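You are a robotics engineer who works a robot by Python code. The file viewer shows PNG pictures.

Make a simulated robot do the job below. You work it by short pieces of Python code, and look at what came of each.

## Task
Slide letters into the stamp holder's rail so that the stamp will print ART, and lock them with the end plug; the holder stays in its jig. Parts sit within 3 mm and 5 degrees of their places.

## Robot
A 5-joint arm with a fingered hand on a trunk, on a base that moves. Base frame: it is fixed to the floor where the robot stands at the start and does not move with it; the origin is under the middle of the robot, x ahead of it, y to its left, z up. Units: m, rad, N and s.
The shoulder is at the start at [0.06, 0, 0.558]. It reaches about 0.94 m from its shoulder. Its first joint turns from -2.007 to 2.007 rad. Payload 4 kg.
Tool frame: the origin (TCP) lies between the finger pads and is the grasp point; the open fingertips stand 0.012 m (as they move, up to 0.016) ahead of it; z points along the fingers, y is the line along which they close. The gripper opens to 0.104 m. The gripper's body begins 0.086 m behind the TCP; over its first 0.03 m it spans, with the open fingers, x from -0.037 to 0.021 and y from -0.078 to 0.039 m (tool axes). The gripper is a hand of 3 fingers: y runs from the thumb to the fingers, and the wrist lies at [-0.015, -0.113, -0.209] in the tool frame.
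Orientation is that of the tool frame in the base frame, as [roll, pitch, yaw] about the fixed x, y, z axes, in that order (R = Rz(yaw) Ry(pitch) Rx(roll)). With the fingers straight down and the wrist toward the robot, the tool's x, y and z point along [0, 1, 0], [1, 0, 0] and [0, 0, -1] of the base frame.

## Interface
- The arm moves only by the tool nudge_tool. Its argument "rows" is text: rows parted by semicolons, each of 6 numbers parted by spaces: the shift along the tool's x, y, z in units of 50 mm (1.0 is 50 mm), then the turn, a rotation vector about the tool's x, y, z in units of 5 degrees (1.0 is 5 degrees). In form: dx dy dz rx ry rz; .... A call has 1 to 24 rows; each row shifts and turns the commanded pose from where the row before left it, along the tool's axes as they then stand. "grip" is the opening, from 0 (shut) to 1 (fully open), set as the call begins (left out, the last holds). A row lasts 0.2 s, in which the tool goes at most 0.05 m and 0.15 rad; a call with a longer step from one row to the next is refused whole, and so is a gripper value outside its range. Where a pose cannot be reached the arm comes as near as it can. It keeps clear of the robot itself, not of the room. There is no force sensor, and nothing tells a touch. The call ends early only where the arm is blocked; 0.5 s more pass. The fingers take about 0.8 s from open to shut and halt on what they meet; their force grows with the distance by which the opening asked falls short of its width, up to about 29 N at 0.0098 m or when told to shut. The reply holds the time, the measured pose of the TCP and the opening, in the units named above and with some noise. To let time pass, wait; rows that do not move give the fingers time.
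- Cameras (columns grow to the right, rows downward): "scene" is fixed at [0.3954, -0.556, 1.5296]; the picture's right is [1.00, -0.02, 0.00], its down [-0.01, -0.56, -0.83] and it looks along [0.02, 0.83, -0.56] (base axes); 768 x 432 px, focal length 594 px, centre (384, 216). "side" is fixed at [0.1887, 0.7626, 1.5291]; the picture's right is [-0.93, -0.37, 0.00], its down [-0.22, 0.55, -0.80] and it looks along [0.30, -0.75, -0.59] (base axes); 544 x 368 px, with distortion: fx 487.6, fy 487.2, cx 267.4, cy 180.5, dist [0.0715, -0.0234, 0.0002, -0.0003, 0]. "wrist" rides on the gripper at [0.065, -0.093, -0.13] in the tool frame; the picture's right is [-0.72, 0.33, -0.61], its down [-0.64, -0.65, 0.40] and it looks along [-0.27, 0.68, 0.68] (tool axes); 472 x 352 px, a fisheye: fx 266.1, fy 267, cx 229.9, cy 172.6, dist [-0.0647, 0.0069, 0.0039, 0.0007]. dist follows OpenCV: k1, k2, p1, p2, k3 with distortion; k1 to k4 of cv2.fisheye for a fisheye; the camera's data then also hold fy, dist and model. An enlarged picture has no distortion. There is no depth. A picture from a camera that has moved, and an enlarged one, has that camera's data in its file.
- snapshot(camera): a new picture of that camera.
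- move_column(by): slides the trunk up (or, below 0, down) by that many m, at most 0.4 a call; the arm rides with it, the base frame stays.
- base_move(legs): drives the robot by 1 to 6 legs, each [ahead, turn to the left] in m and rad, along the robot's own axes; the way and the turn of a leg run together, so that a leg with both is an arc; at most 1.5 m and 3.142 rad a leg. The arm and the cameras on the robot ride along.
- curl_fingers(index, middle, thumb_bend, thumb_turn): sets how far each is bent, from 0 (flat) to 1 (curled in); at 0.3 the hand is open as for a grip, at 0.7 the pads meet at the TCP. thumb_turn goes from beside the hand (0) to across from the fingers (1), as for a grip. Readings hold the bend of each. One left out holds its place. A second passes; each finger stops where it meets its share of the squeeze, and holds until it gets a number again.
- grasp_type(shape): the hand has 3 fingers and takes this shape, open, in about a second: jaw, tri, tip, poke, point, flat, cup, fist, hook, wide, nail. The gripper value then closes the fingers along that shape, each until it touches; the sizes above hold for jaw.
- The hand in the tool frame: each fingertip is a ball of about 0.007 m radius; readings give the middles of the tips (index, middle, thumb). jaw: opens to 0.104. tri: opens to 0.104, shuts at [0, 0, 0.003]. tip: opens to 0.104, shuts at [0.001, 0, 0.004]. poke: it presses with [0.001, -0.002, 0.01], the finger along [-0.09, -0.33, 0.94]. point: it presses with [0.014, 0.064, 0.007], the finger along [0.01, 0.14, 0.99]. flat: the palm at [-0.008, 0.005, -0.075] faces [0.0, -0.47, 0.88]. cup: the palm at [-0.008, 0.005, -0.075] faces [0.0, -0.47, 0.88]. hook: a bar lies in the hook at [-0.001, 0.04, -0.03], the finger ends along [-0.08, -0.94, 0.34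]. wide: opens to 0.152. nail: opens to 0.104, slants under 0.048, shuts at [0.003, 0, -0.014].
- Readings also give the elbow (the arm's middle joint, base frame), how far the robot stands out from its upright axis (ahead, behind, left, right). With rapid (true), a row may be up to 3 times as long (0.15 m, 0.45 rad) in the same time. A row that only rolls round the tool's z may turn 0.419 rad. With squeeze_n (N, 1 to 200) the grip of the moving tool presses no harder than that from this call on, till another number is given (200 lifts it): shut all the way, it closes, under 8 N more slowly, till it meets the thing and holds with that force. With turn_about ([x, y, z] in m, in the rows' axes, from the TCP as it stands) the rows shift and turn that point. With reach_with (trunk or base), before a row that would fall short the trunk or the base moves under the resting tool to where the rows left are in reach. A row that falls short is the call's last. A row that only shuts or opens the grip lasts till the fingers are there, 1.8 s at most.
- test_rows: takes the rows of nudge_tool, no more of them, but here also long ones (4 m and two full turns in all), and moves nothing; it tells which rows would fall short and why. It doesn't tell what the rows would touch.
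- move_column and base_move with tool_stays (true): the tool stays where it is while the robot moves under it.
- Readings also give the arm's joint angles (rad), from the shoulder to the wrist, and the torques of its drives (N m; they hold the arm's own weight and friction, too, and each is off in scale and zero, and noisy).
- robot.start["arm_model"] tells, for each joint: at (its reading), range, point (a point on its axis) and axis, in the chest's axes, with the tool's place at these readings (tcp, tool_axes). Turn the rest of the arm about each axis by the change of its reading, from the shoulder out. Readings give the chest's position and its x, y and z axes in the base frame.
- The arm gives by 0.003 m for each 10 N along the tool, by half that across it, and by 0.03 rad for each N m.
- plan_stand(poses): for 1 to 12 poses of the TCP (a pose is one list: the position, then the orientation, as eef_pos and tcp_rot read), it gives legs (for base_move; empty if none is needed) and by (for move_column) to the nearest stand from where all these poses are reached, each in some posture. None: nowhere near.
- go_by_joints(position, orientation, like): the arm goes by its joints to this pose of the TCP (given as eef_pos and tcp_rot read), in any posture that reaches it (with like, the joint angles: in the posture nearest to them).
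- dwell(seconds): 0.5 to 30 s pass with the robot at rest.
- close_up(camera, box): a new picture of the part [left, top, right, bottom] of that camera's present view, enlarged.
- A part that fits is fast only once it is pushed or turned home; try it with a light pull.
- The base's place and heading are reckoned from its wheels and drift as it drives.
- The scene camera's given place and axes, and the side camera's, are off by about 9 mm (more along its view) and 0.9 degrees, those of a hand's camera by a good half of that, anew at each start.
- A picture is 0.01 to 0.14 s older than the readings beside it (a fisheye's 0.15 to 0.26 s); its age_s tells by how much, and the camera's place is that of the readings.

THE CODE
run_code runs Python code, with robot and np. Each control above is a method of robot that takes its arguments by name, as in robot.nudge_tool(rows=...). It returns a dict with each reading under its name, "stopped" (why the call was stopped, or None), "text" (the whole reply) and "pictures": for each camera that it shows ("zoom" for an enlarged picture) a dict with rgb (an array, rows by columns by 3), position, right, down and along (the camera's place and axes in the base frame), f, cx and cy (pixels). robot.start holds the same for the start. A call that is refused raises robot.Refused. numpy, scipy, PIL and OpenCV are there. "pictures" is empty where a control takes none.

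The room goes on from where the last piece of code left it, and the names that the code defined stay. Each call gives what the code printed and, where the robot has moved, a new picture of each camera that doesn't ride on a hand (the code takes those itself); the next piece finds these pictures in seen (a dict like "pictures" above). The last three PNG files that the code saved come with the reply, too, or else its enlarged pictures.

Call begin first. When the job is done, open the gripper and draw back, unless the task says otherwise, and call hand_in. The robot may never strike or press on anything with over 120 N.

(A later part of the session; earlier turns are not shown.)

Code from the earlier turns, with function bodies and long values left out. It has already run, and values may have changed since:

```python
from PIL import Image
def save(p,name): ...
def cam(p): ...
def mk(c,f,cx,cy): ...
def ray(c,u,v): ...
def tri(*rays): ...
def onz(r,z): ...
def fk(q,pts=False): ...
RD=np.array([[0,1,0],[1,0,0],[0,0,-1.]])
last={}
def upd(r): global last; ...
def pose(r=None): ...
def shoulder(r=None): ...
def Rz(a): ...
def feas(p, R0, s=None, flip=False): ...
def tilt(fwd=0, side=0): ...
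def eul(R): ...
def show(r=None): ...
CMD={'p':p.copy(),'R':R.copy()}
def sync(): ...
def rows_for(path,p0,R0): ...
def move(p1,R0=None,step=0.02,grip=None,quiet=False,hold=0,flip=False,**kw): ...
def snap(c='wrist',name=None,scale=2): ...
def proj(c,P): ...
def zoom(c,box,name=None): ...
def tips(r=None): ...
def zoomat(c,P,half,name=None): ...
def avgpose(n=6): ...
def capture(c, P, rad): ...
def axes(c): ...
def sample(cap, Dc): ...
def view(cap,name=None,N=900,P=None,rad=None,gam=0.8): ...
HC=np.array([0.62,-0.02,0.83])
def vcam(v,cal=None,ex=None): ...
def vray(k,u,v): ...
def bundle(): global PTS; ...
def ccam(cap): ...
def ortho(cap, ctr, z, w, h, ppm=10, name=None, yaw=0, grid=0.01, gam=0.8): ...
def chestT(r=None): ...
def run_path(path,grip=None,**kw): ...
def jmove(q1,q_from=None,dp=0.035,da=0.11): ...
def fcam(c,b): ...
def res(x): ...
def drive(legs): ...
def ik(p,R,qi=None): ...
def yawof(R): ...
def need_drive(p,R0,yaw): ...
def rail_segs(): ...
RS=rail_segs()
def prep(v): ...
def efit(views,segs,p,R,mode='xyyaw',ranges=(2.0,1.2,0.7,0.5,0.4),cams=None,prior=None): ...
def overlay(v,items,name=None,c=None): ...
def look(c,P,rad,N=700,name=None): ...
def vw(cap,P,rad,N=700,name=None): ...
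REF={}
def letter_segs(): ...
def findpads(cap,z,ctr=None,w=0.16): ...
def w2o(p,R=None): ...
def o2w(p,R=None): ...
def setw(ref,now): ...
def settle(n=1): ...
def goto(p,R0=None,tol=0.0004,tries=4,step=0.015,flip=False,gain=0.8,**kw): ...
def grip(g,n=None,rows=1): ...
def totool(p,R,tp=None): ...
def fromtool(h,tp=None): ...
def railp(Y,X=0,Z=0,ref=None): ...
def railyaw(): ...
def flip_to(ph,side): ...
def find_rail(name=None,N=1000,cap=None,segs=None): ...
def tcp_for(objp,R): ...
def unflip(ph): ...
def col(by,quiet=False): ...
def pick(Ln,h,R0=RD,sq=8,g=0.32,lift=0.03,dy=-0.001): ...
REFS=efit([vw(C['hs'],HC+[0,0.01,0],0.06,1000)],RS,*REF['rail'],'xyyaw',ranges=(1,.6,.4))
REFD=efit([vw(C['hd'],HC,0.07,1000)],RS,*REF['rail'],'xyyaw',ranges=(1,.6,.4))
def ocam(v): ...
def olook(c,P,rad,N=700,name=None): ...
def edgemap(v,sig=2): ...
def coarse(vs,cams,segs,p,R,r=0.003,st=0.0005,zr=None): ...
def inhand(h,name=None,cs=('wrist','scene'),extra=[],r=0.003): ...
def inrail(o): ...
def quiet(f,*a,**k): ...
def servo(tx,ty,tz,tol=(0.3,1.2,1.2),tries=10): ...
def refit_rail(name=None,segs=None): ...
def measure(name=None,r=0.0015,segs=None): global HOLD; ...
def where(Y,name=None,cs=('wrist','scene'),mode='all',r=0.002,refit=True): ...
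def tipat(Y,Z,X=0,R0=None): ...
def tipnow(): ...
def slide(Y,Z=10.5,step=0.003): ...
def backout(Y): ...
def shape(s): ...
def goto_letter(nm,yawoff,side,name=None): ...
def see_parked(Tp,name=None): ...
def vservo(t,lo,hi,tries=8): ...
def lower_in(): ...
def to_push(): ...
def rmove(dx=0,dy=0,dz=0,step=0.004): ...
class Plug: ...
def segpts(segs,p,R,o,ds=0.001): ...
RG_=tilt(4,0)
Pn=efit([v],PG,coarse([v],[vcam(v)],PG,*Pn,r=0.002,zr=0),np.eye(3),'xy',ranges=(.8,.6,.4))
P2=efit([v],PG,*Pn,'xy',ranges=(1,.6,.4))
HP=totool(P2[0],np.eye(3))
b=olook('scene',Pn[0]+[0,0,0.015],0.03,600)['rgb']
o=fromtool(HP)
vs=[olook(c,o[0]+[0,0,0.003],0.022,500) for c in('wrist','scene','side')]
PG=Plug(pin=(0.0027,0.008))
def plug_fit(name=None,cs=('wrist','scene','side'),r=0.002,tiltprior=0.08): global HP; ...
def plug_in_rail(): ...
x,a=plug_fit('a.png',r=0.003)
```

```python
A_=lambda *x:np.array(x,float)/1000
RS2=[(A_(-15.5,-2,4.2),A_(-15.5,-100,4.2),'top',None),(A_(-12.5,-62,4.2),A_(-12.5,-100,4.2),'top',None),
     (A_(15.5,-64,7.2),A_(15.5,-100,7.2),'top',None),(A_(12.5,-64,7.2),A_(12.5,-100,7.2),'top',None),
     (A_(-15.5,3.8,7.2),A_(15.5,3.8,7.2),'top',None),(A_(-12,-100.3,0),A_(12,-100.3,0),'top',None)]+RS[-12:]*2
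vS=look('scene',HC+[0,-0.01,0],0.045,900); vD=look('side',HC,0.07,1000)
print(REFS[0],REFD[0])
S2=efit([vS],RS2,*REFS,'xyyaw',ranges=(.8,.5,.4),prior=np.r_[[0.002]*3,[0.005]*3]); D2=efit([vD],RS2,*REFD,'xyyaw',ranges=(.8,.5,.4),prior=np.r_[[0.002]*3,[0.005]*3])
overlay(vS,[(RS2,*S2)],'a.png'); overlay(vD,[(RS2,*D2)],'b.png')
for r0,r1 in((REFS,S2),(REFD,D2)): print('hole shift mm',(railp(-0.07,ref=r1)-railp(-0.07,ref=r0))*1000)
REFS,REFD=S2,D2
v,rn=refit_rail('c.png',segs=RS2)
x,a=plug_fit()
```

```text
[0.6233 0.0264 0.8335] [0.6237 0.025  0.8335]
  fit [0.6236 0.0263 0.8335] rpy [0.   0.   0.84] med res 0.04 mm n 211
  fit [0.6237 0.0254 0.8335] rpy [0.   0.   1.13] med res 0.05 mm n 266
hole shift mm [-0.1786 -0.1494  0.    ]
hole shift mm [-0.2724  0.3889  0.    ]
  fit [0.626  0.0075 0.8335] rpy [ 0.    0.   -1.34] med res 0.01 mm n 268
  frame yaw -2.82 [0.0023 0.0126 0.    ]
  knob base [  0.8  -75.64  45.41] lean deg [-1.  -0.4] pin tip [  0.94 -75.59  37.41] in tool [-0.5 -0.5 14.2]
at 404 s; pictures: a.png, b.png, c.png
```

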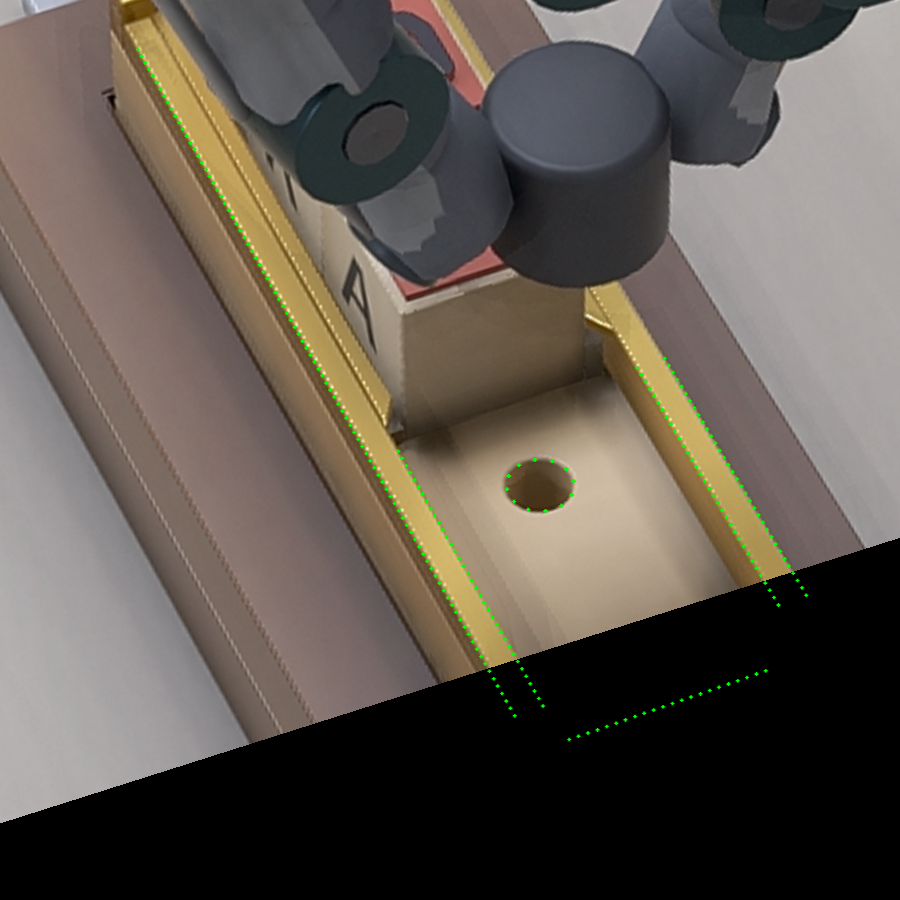

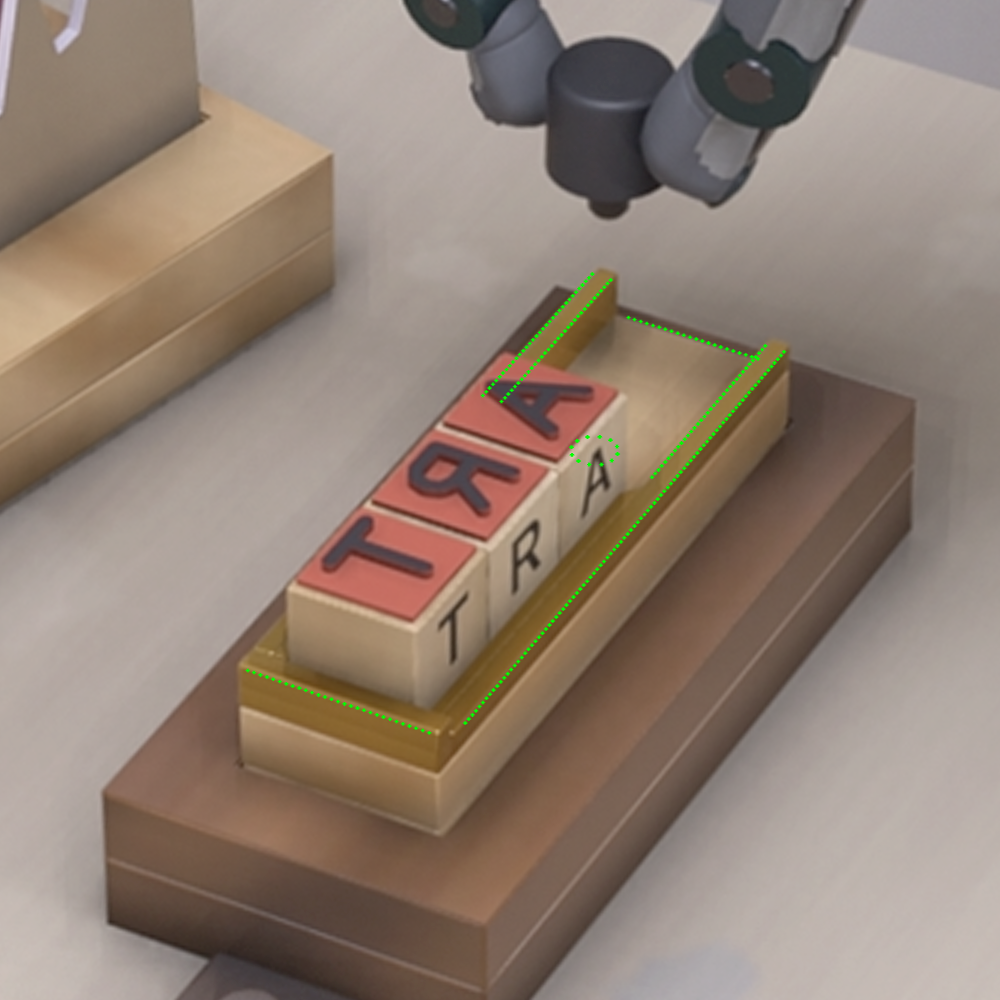

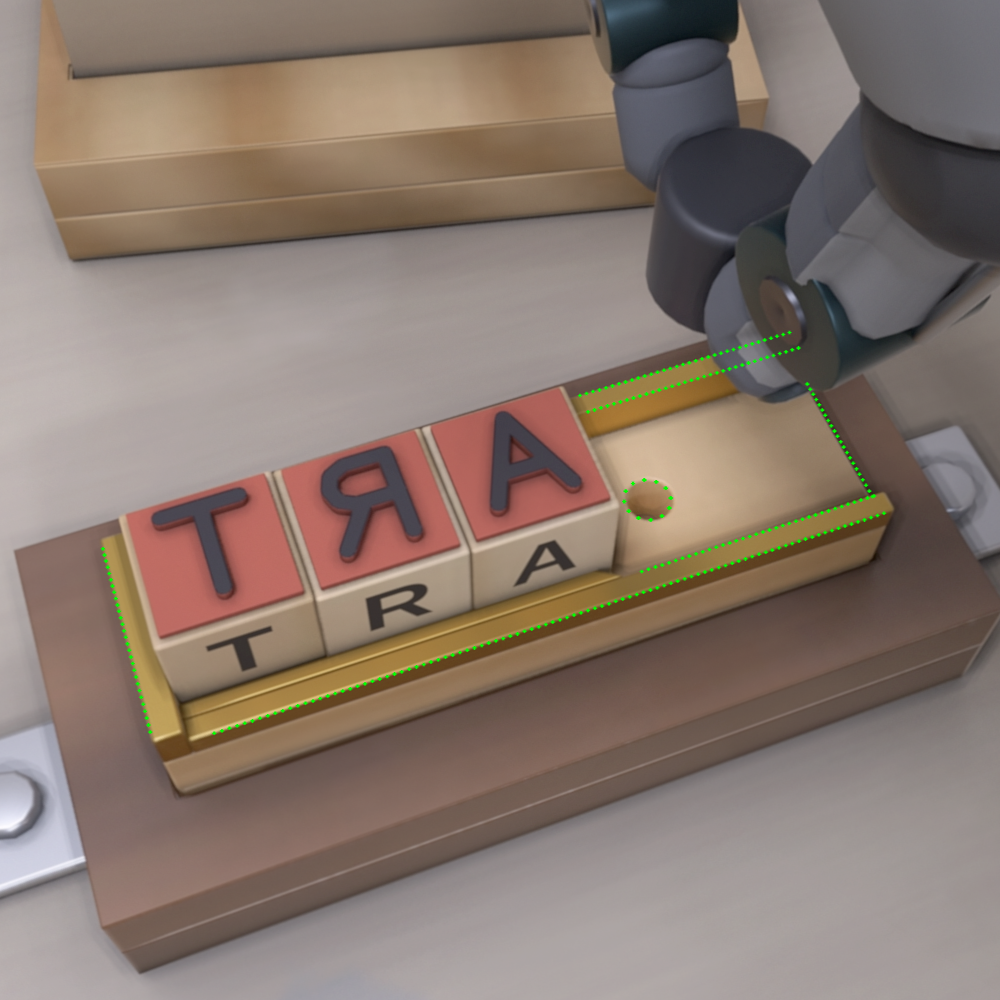

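```python
RS3=RS2[:5]
def pmeasure(name=None,cs=('wrist','scene','side')):
    quiet(refit_rail,segs=RS3); return plug_fit(name,cs,r=0.0015,tiltprior=0.04)
rmove(-0.8,2.5,-18,step=0.005); x,a=pmeasure('a.png')
rmove(-x[0],-73-x[1],12.5-x[2],step=0.004); x,a=pmeasure('b.png')
```

```text
knob base [  0.32 -73.72  27.28] lean deg [-1.1 -0.2] pin tip [  0.48 -73.7   19.28] in tool [ 0.4 -2.3 13.4]
  knob base [  0.47 -73.09  11.77] lean deg [-1.7  0.2] pin tip [  0.71 -73.13   3.77] in tool [-0.3 -1.6 14.9]
at 407 s; pictures: scene, side, a.png, b.png
```

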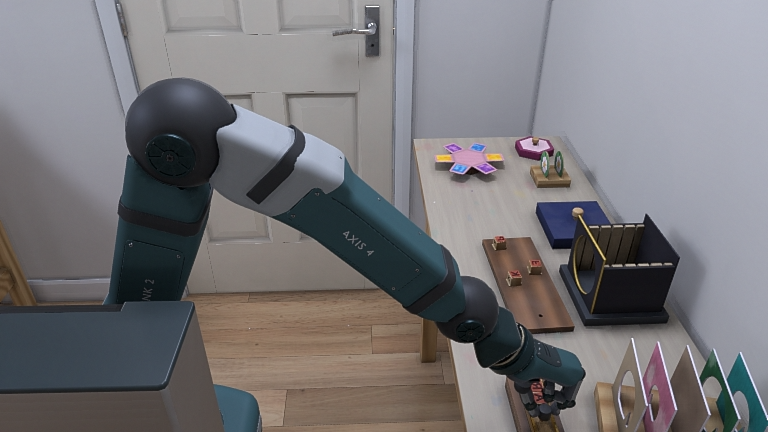

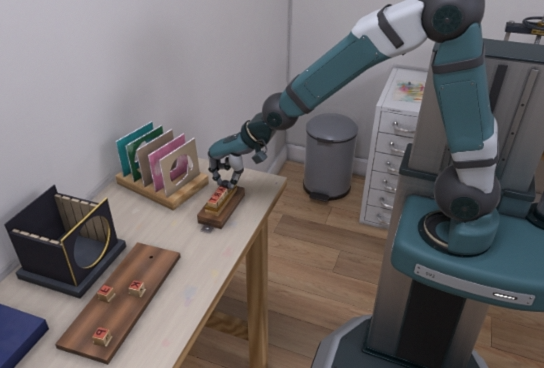

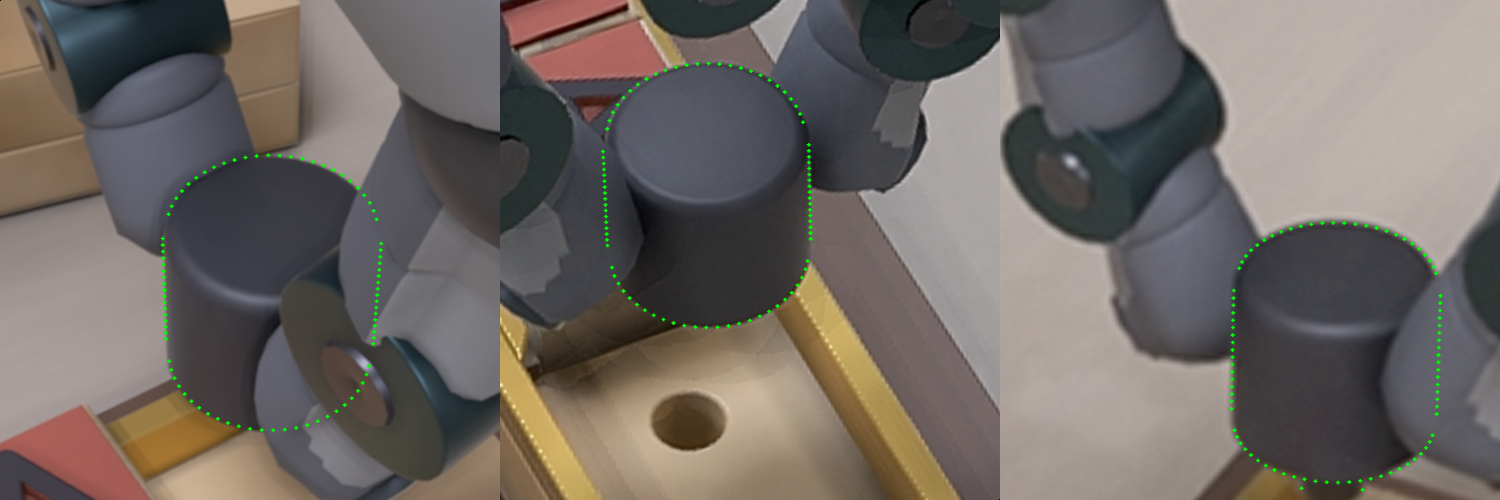

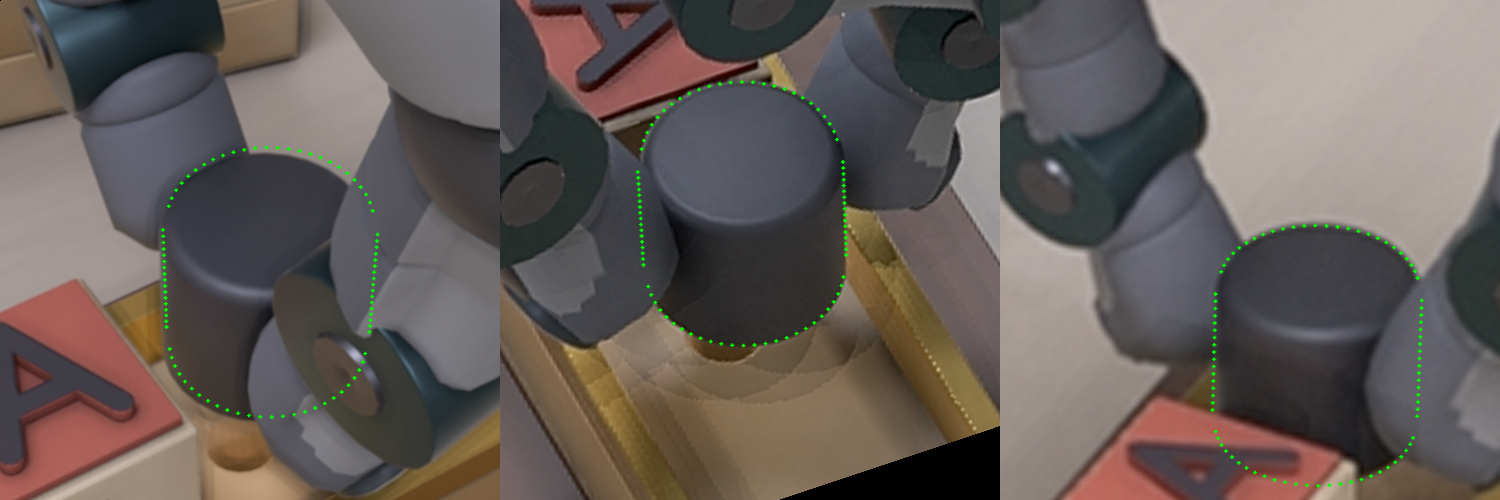

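```python
for i in range(12):
    t=x-8*a; d=np.array([0-t[0],-70.1-t[1],11.2-x[2]])
    if abs(d[0])<0.4 and abs(d[1])<0.4 and 9<x[2]<13: break
    rmove(*(d*[0.6,0.6,0.5])); x,a=pmeasure('a.png')
print(i,last['fingertips'],last['joint torques'])
```

```text
knob base [  0.5  -71.61  11.83] lean deg [-1.2  0.5] pin tip [  0.66 -71.68   3.83] in tool [ 0.8 -1.1 14.3]
  knob base [ -0.36 -70.37  11.66] lean deg [-1.2 -0.3] pin tip [ -0.2  -70.32   3.66] in tool [ 0.3 -1.6 13.8]
2 [[0.0014, 0.0123, 0.004], [-0.0091, -0.0019, -0.0591], [-0.0003, -0.0152, 0.0025]] [0.15, -11.26, 0.11, -6.07, 0.0, -0.67, 0.05]
at 409 s; pictures: scene, side, a.png
```

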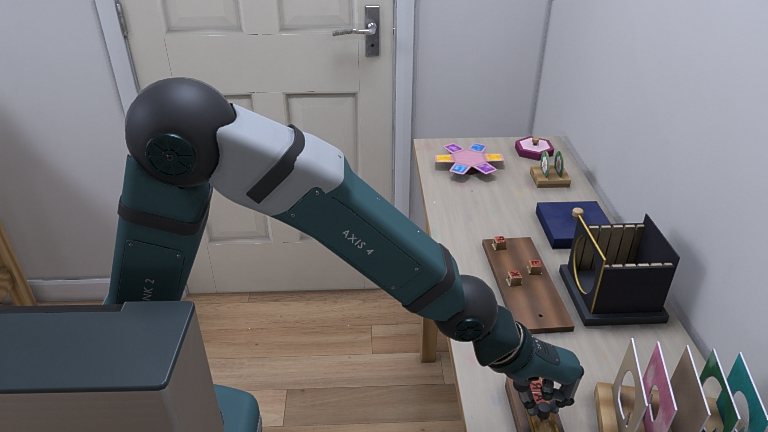

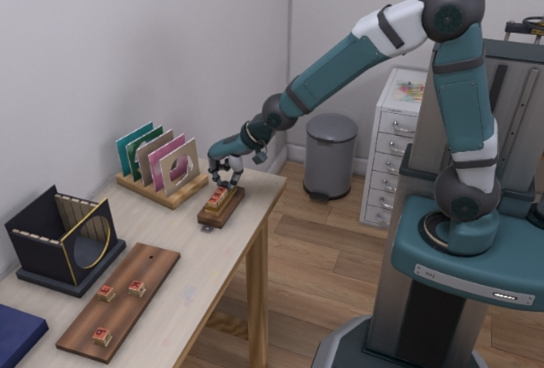

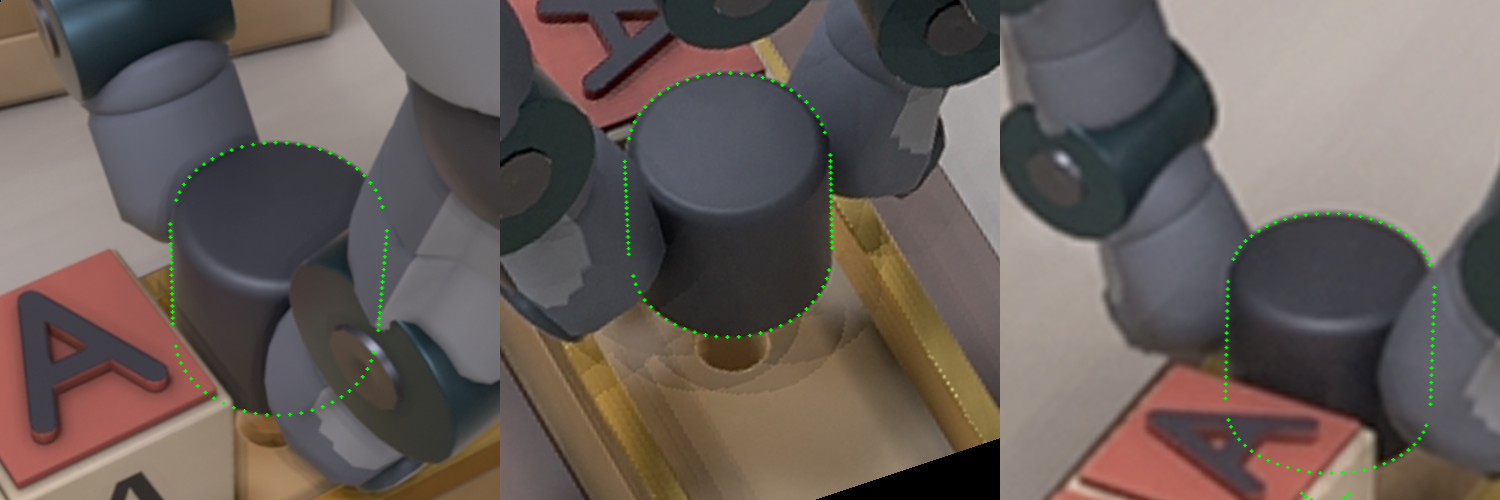

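```python
for by in(-0.003,-0.003):
    col(by); settle(); x,a=pmeasure('a.png'); print(last['eef_pos'],last['fingertips'],last['joint torques'])
```

```text
knob base [ -0.33 -70.45   8.46] lean deg [-1.3  1.1] pin tip [ -0.15 -70.61   0.47] in tool [-1.1 -1.1 14.3]
[0.6237, -0.0621, 0.8563] [[0.0014, 0.0123, 0.004], [-0.0091, -0.0019, -0.0591], [-0.0003, -0.0152, 0.0025]] [0.05, -11.31, 0.22, -5.95, 0.05, -0.66, 0.04]
  knob base [ -0.22 -70.32   6.18] lean deg [-1.8  1. ] pin tip [  0.04 -70.46  -1.82] in tool [-0.3 -1.8 14.7]
[0.6232, -0.0634, 0.8544] [[0.0014, 0.0123, 0.004], [-0.0091, -0.0019, -0.0591], [-0.0003, -0.0152, 0.0025]] [0.28, -10.23, 0.18, -5.17, 0.01, -0.45, 0.04]
at 412 s; pictures: scene, side, a.png
```

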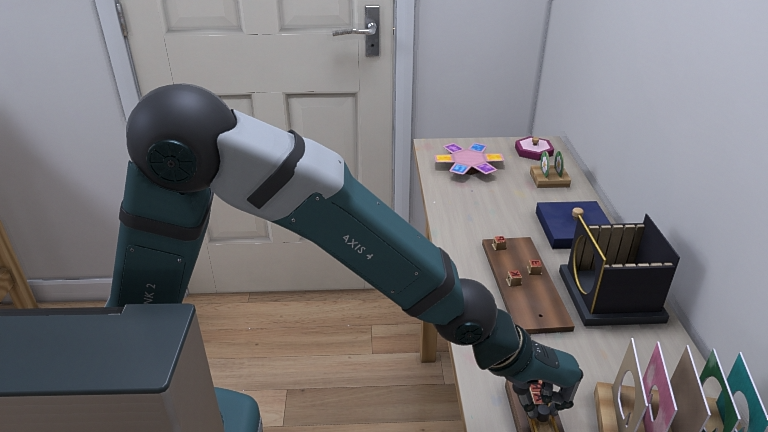

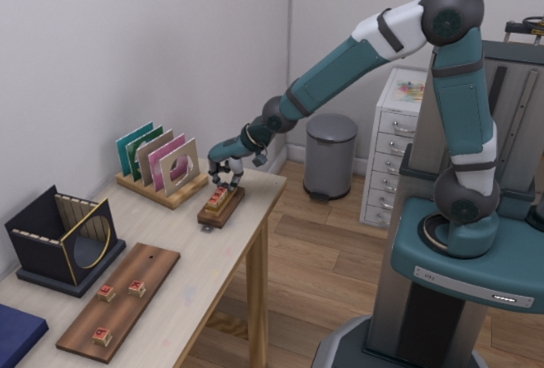

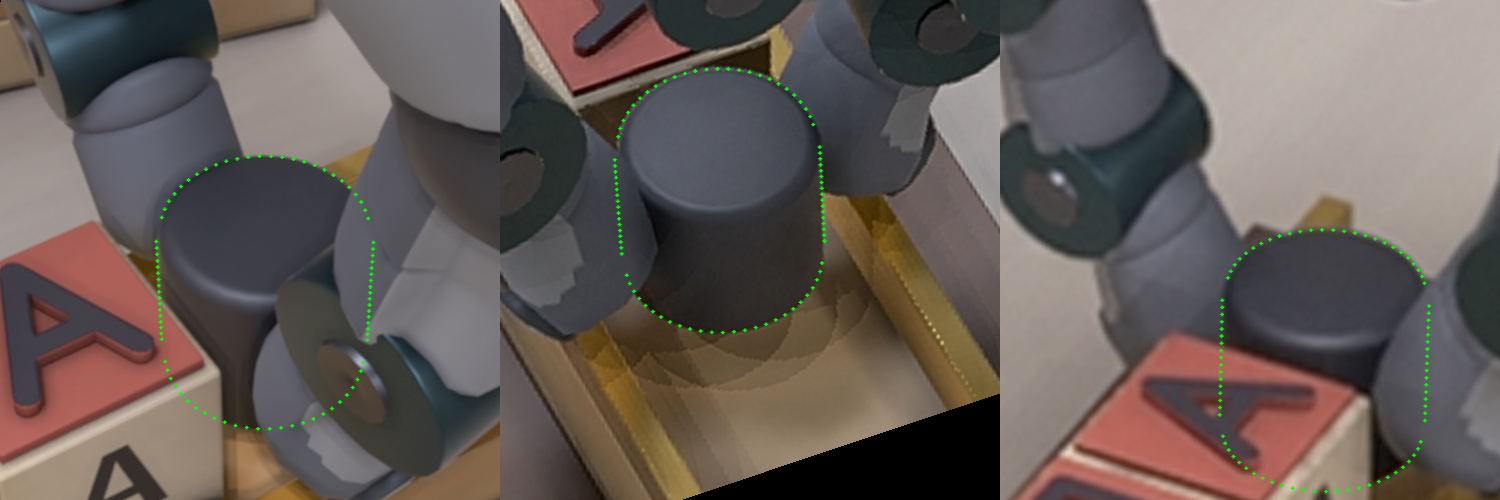

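```python
def fz(): 
    t=last['joint torques']; return round((t[1]+11.35)/0.5,1), round((t[3]+6.0)/0.43,1)
for i in range(3):
    z0=x[2]; col(-0.0015); settle(); x,a=pmeasure('a.png'); print(last['eef_pos'],last['fingertips'],fz())
    if x[2]<2.5 or (fz()[0]>7 and z0-x[2]<0.5): break
```

```text
knob base [ -0.25 -70.34   6.06] lean deg [-2.1  0.5] pin tip [  0.04 -70.4   -1.94] in tool [ 0.2 -1.6 13.3]
[0.6242, -0.0632, 0.8529] [[0.0014, 0.0123, 0.004], [-0.0091, -0.0019, -0.0591], [-0.0003, -0.0152, 0.0025]] (3.9, 3.4)
  knob base [ -0.22 -70.12   5.62] lean deg [-2.4 -0.1] pin tip [  0.12 -70.09  -2.37] in tool [-0.6 -1.5 13.4]
[0.6245, -0.0624, 0.8526] [[0.0014, 0.0123, 0.004], [-0.0091, -0.0019, -0.0591], [0.0012, -0.0153, 0.0021]] (5.4, 4.6)
  knob base [ -0.12 -70.12   5.61] lean deg [-2.5  0. ] pin tip [  0.23 -70.13  -2.38] in tool [-0.4 -1.5 13.4]
[0.6247, -0.0625, 0.8525] [[0.0014, 0.0123, 0.004], [-0.0091, -0.0019, -0.0591], [0.0012, -0.0153, 0.0021]] (8.3, 7.0)
at 415 s; pictures: scene, side, a.png
```

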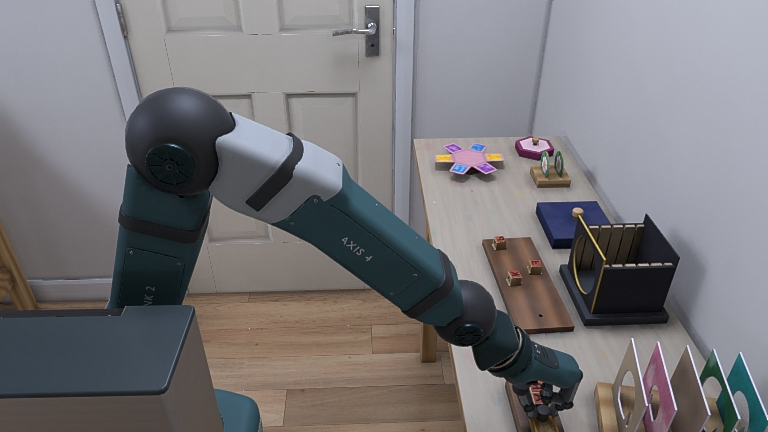

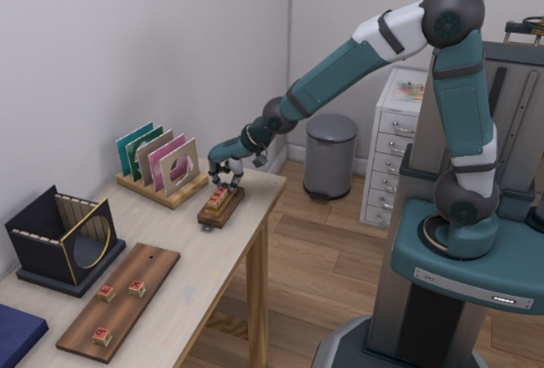

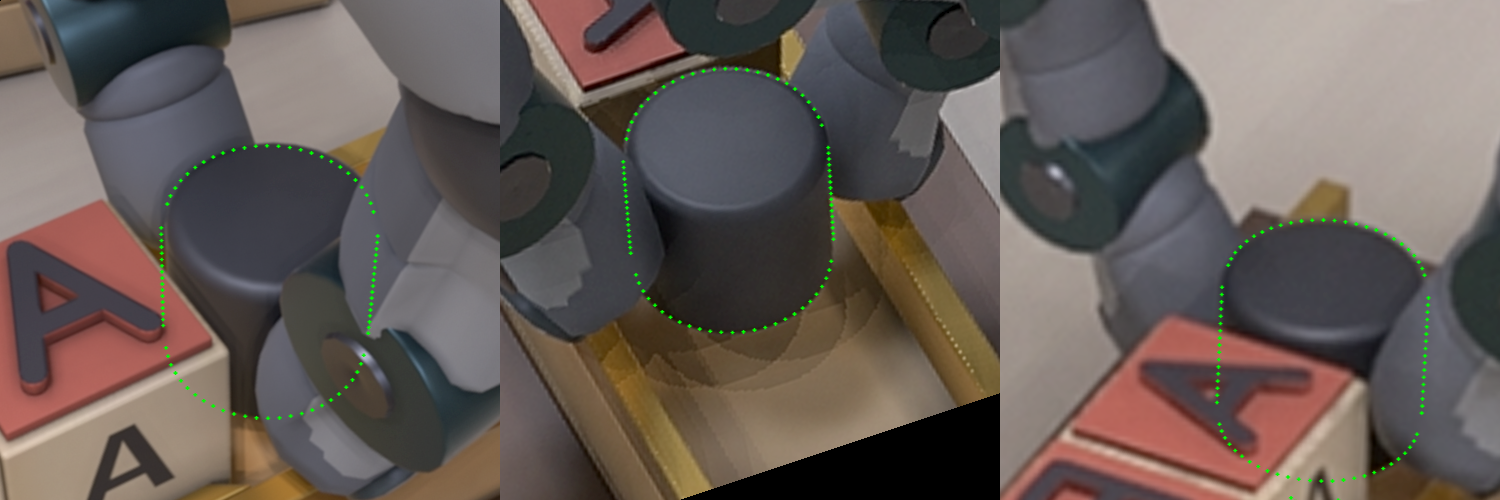

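```python
olook('scene',railp(-0.07,0,0.012),0.03,800,'b.png'); olook('wrist',railp(-0.07,0,0.012),0.03,800,'c.png')
for i in range(2):
    z0=x[2]; col(-0.0015); settle(); x,a=pmeasure('a.png'); print(last['eef_pos'],last['fingertips'],fz())
    if x[2]<2.5 or fz()[0]>12: break
```

```text
knob base [ -0.07 -70.1    5.41] lean deg [-2.6  1. ] pin tip [  0.3  -70.24  -2.58] in tool [-1.4 -3.3 13.7]
[0.6248, -0.0624, 0.8528] [[0.0014, 0.0123, 0.004], [-0.0091, -0.0019, -0.0591], [0.0012, -0.0153, 0.0021]] (11.2, 8.8)
  knob base [ -0.07 -70.2    5.44] lean deg [-2.3  1.7] pin tip [  0.26 -70.43  -2.55] in tool [-1.3 -4.4 13.5]
[0.625, -0.0623, 0.8527] [[0.001, 0.0109, 0.0044], [-0.0091, -0.0019, -0.0591], [0.0004, -0.016, 0.0034]] (14.2, 10.9)
at 417 s; pictures: scene, side, b.png, c.png, a.png
```

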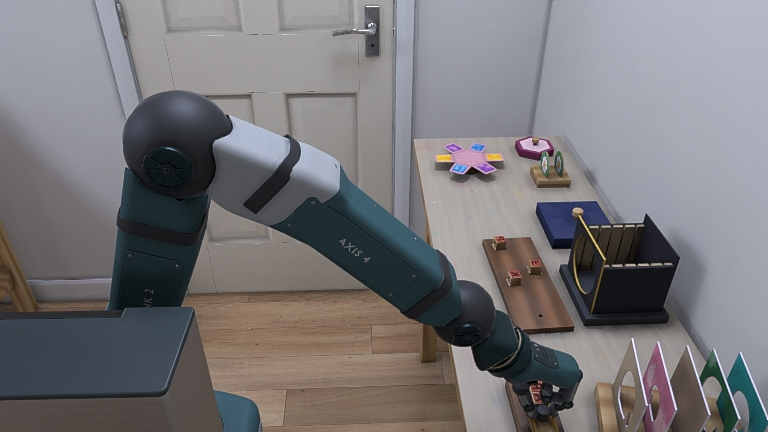

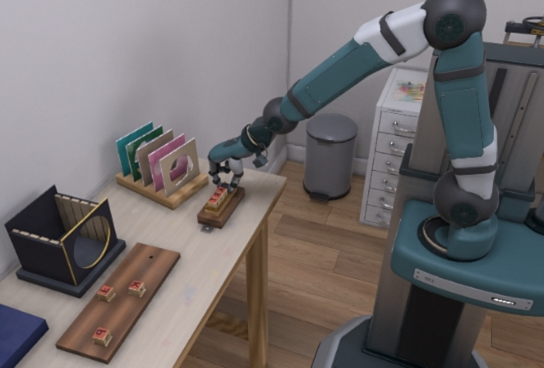

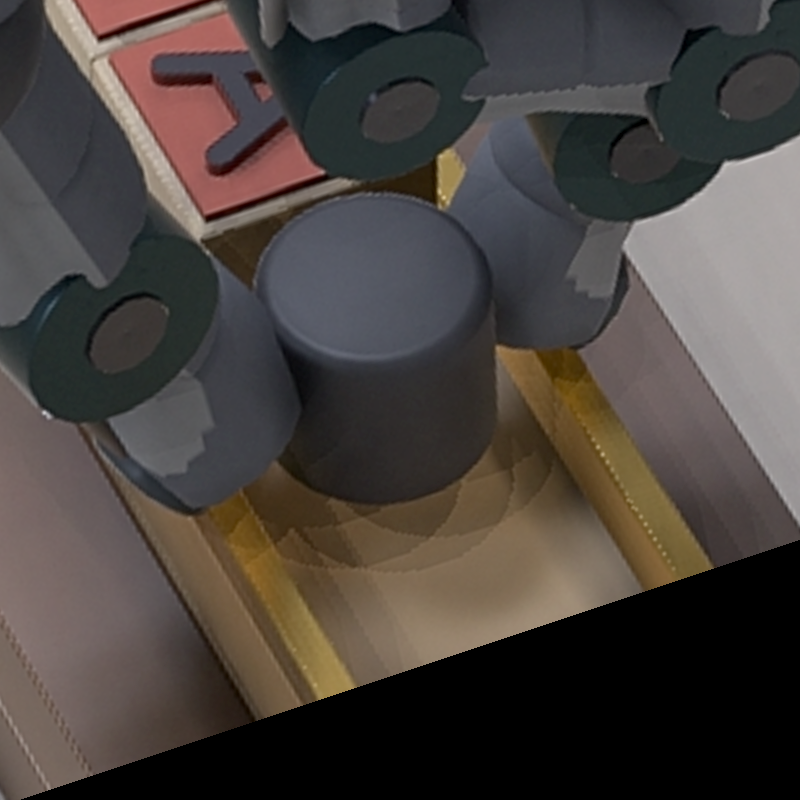

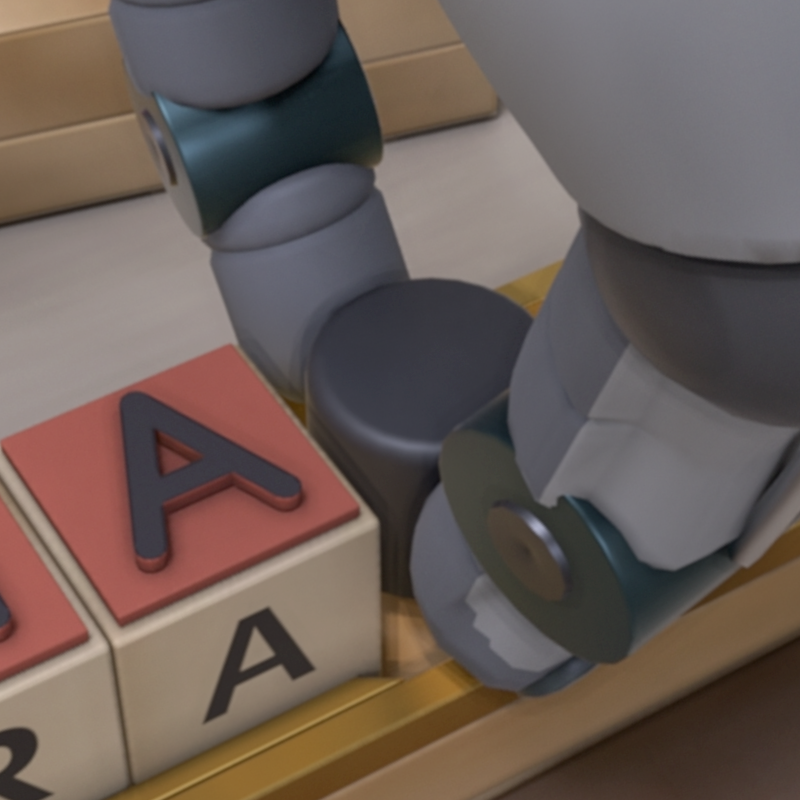

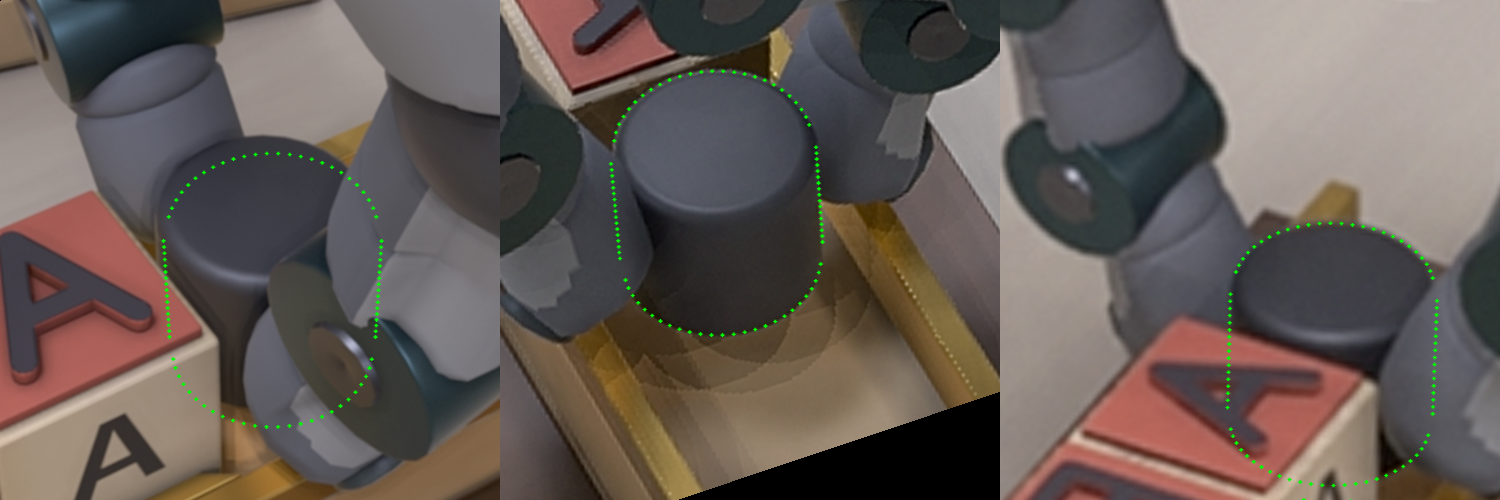

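```python
for i in range(6):
    col(0.002); settle(); print(last['eef_pos'],fz())
    if fz()[0]<3.5: break
x,a=pmeasure()
grip(0.3); settle()
o=fromtool(HP); PO=o
col(0.03); settle()
def plug_free(name=None,cs=('wrist','scene','side'),r=0.003):
    global HP,PO
    HP=totool(*PO); quiet(refit_rail,segs=RS3); out=plug_fit(name,cs,r=r,tiltprior=0.08); PO=fromtool(HP); return out
x,a=plug_free('a.png')
```

```text
[0.6249, -0.0623, 0.8528] (10.8, 7.6)
[0.6249, -0.0625, 0.8522] (5.7, 4.4)
[0.6246, -0.0626, 0.8526] (2.7, 2.3)
  knob base [  0.09 -70.28   5.31] lean deg [0.1 1.4] pin tip [  0.07 -70.47  -2.69] in tool [-1.7 -4.  13.6]
grip None 0.0313 [[0.0002, 0.0237, 0.0044], [-0.0085, -0.005, -0.0499], [0.0001, -0.024, 0.0034]] [0.6233, -0.0629, 0.8514]
  knob base [  0.03 -70.36   5.42] lean deg [0.6 1.4] pin tip [ -0.06 -70.56  -2.58] in tool [-3.2 -2.7 42.1]
at 424 s; pictures: scene, side, a.png
```

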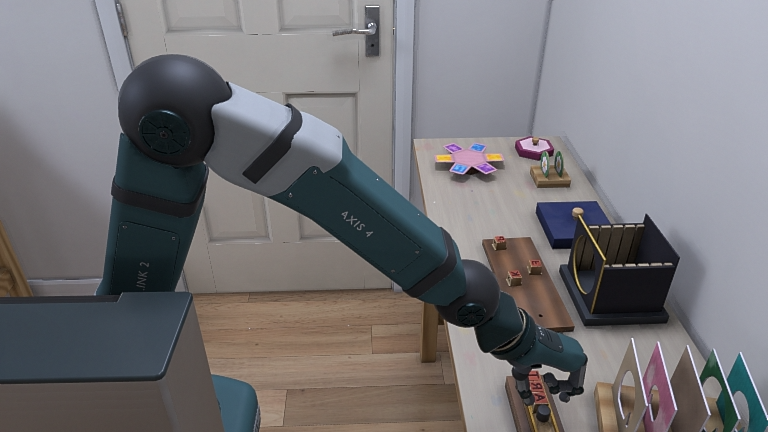

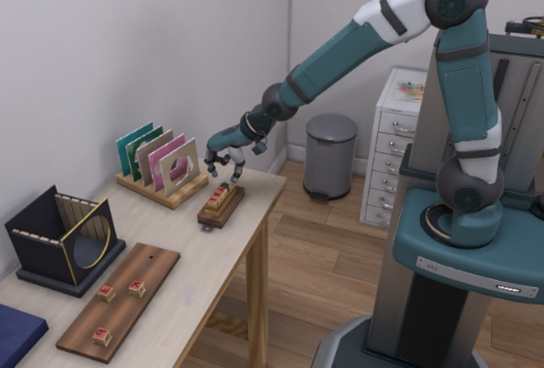

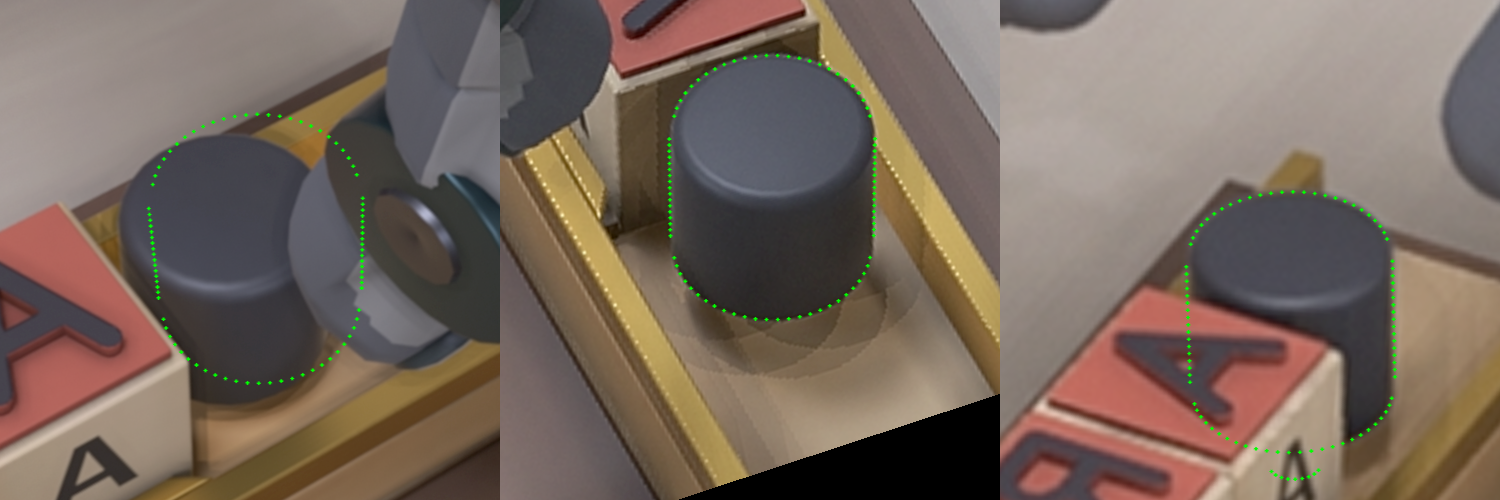

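```python
move(CMD['p']+[0,0,0.03],RG_,step=0.012,quiet=True)
move(w2o([0.56,-0.03,0.99]),RD,step=0.02,quiet=True); col(-0.015); shape('poke'); settle()
move(railp(-0.10,-0.01,0.09),RD,step=0.02,quiet=True); settle(); v,rn=find_rail('b.png',segs=RS2)
PO=(railp(-0.0703,0,0.0054),np.eye(3)); x,a=plug_free('a.png')
RPP=tilt(0,4); CUR=RPP
move(tipat(-70.3,45,R0=RPP),RPP,step=0.01,quiet=True)
goto(tipat(-70.3,32,R0=RPP),RPP,step=0.004,tol=0.0007,tries=6,gain=0.6); tipnow()
vs=[olook(c,railp(-0.0703,0,0.025),0.025,500) for c in('wrist','scene','side')]
Image.fromarray(np.hstack([v['rgb'] for v in vs])).save('c.png')
```

```text
coarse [33.4589  0.0007  0.002   0.    ]
  fit [0.6256 0.0065 0.8335] rpy [ 0.    0.   -1.02] med res 0.04 mm n 249
  frame yaw -2.50 [0.0018 0.0081 0.    ]
  knob base [  0.16 -69.96   5.38] lean deg [-0.4 -1.9] pin tip [  0.22 -69.7   -2.62] in tool [35.2  7.3 83.1]
   e [-0.9451 -1.3989  0.5457]
   e [ 0.5549 -0.4989 -1.1543]
   e [ 0.5549 -0.4989 -0.6543]
t 436.7 stop None p [ 0.6245 -0.0674  0.8686] yaw -6.87 z [ 0.0085  0.0674 -0.9977] w 0.0 q [1.564, 0.201, 0.0, 2.131, 0.0, 0.162, 0.113] base [0.121, -0.1285, 1.53] chest [0.1204, -0.1306, 0.9691]
  tip in rail [  0.6 -70.8  31.3] [0.0028, 0.0, 0.004] [0.19, -11.61, -0.02, -6.05, 0.0, -0.64, 0.06]
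at 437 s; pictures: scene, side, b.png, a.png, c.png
```

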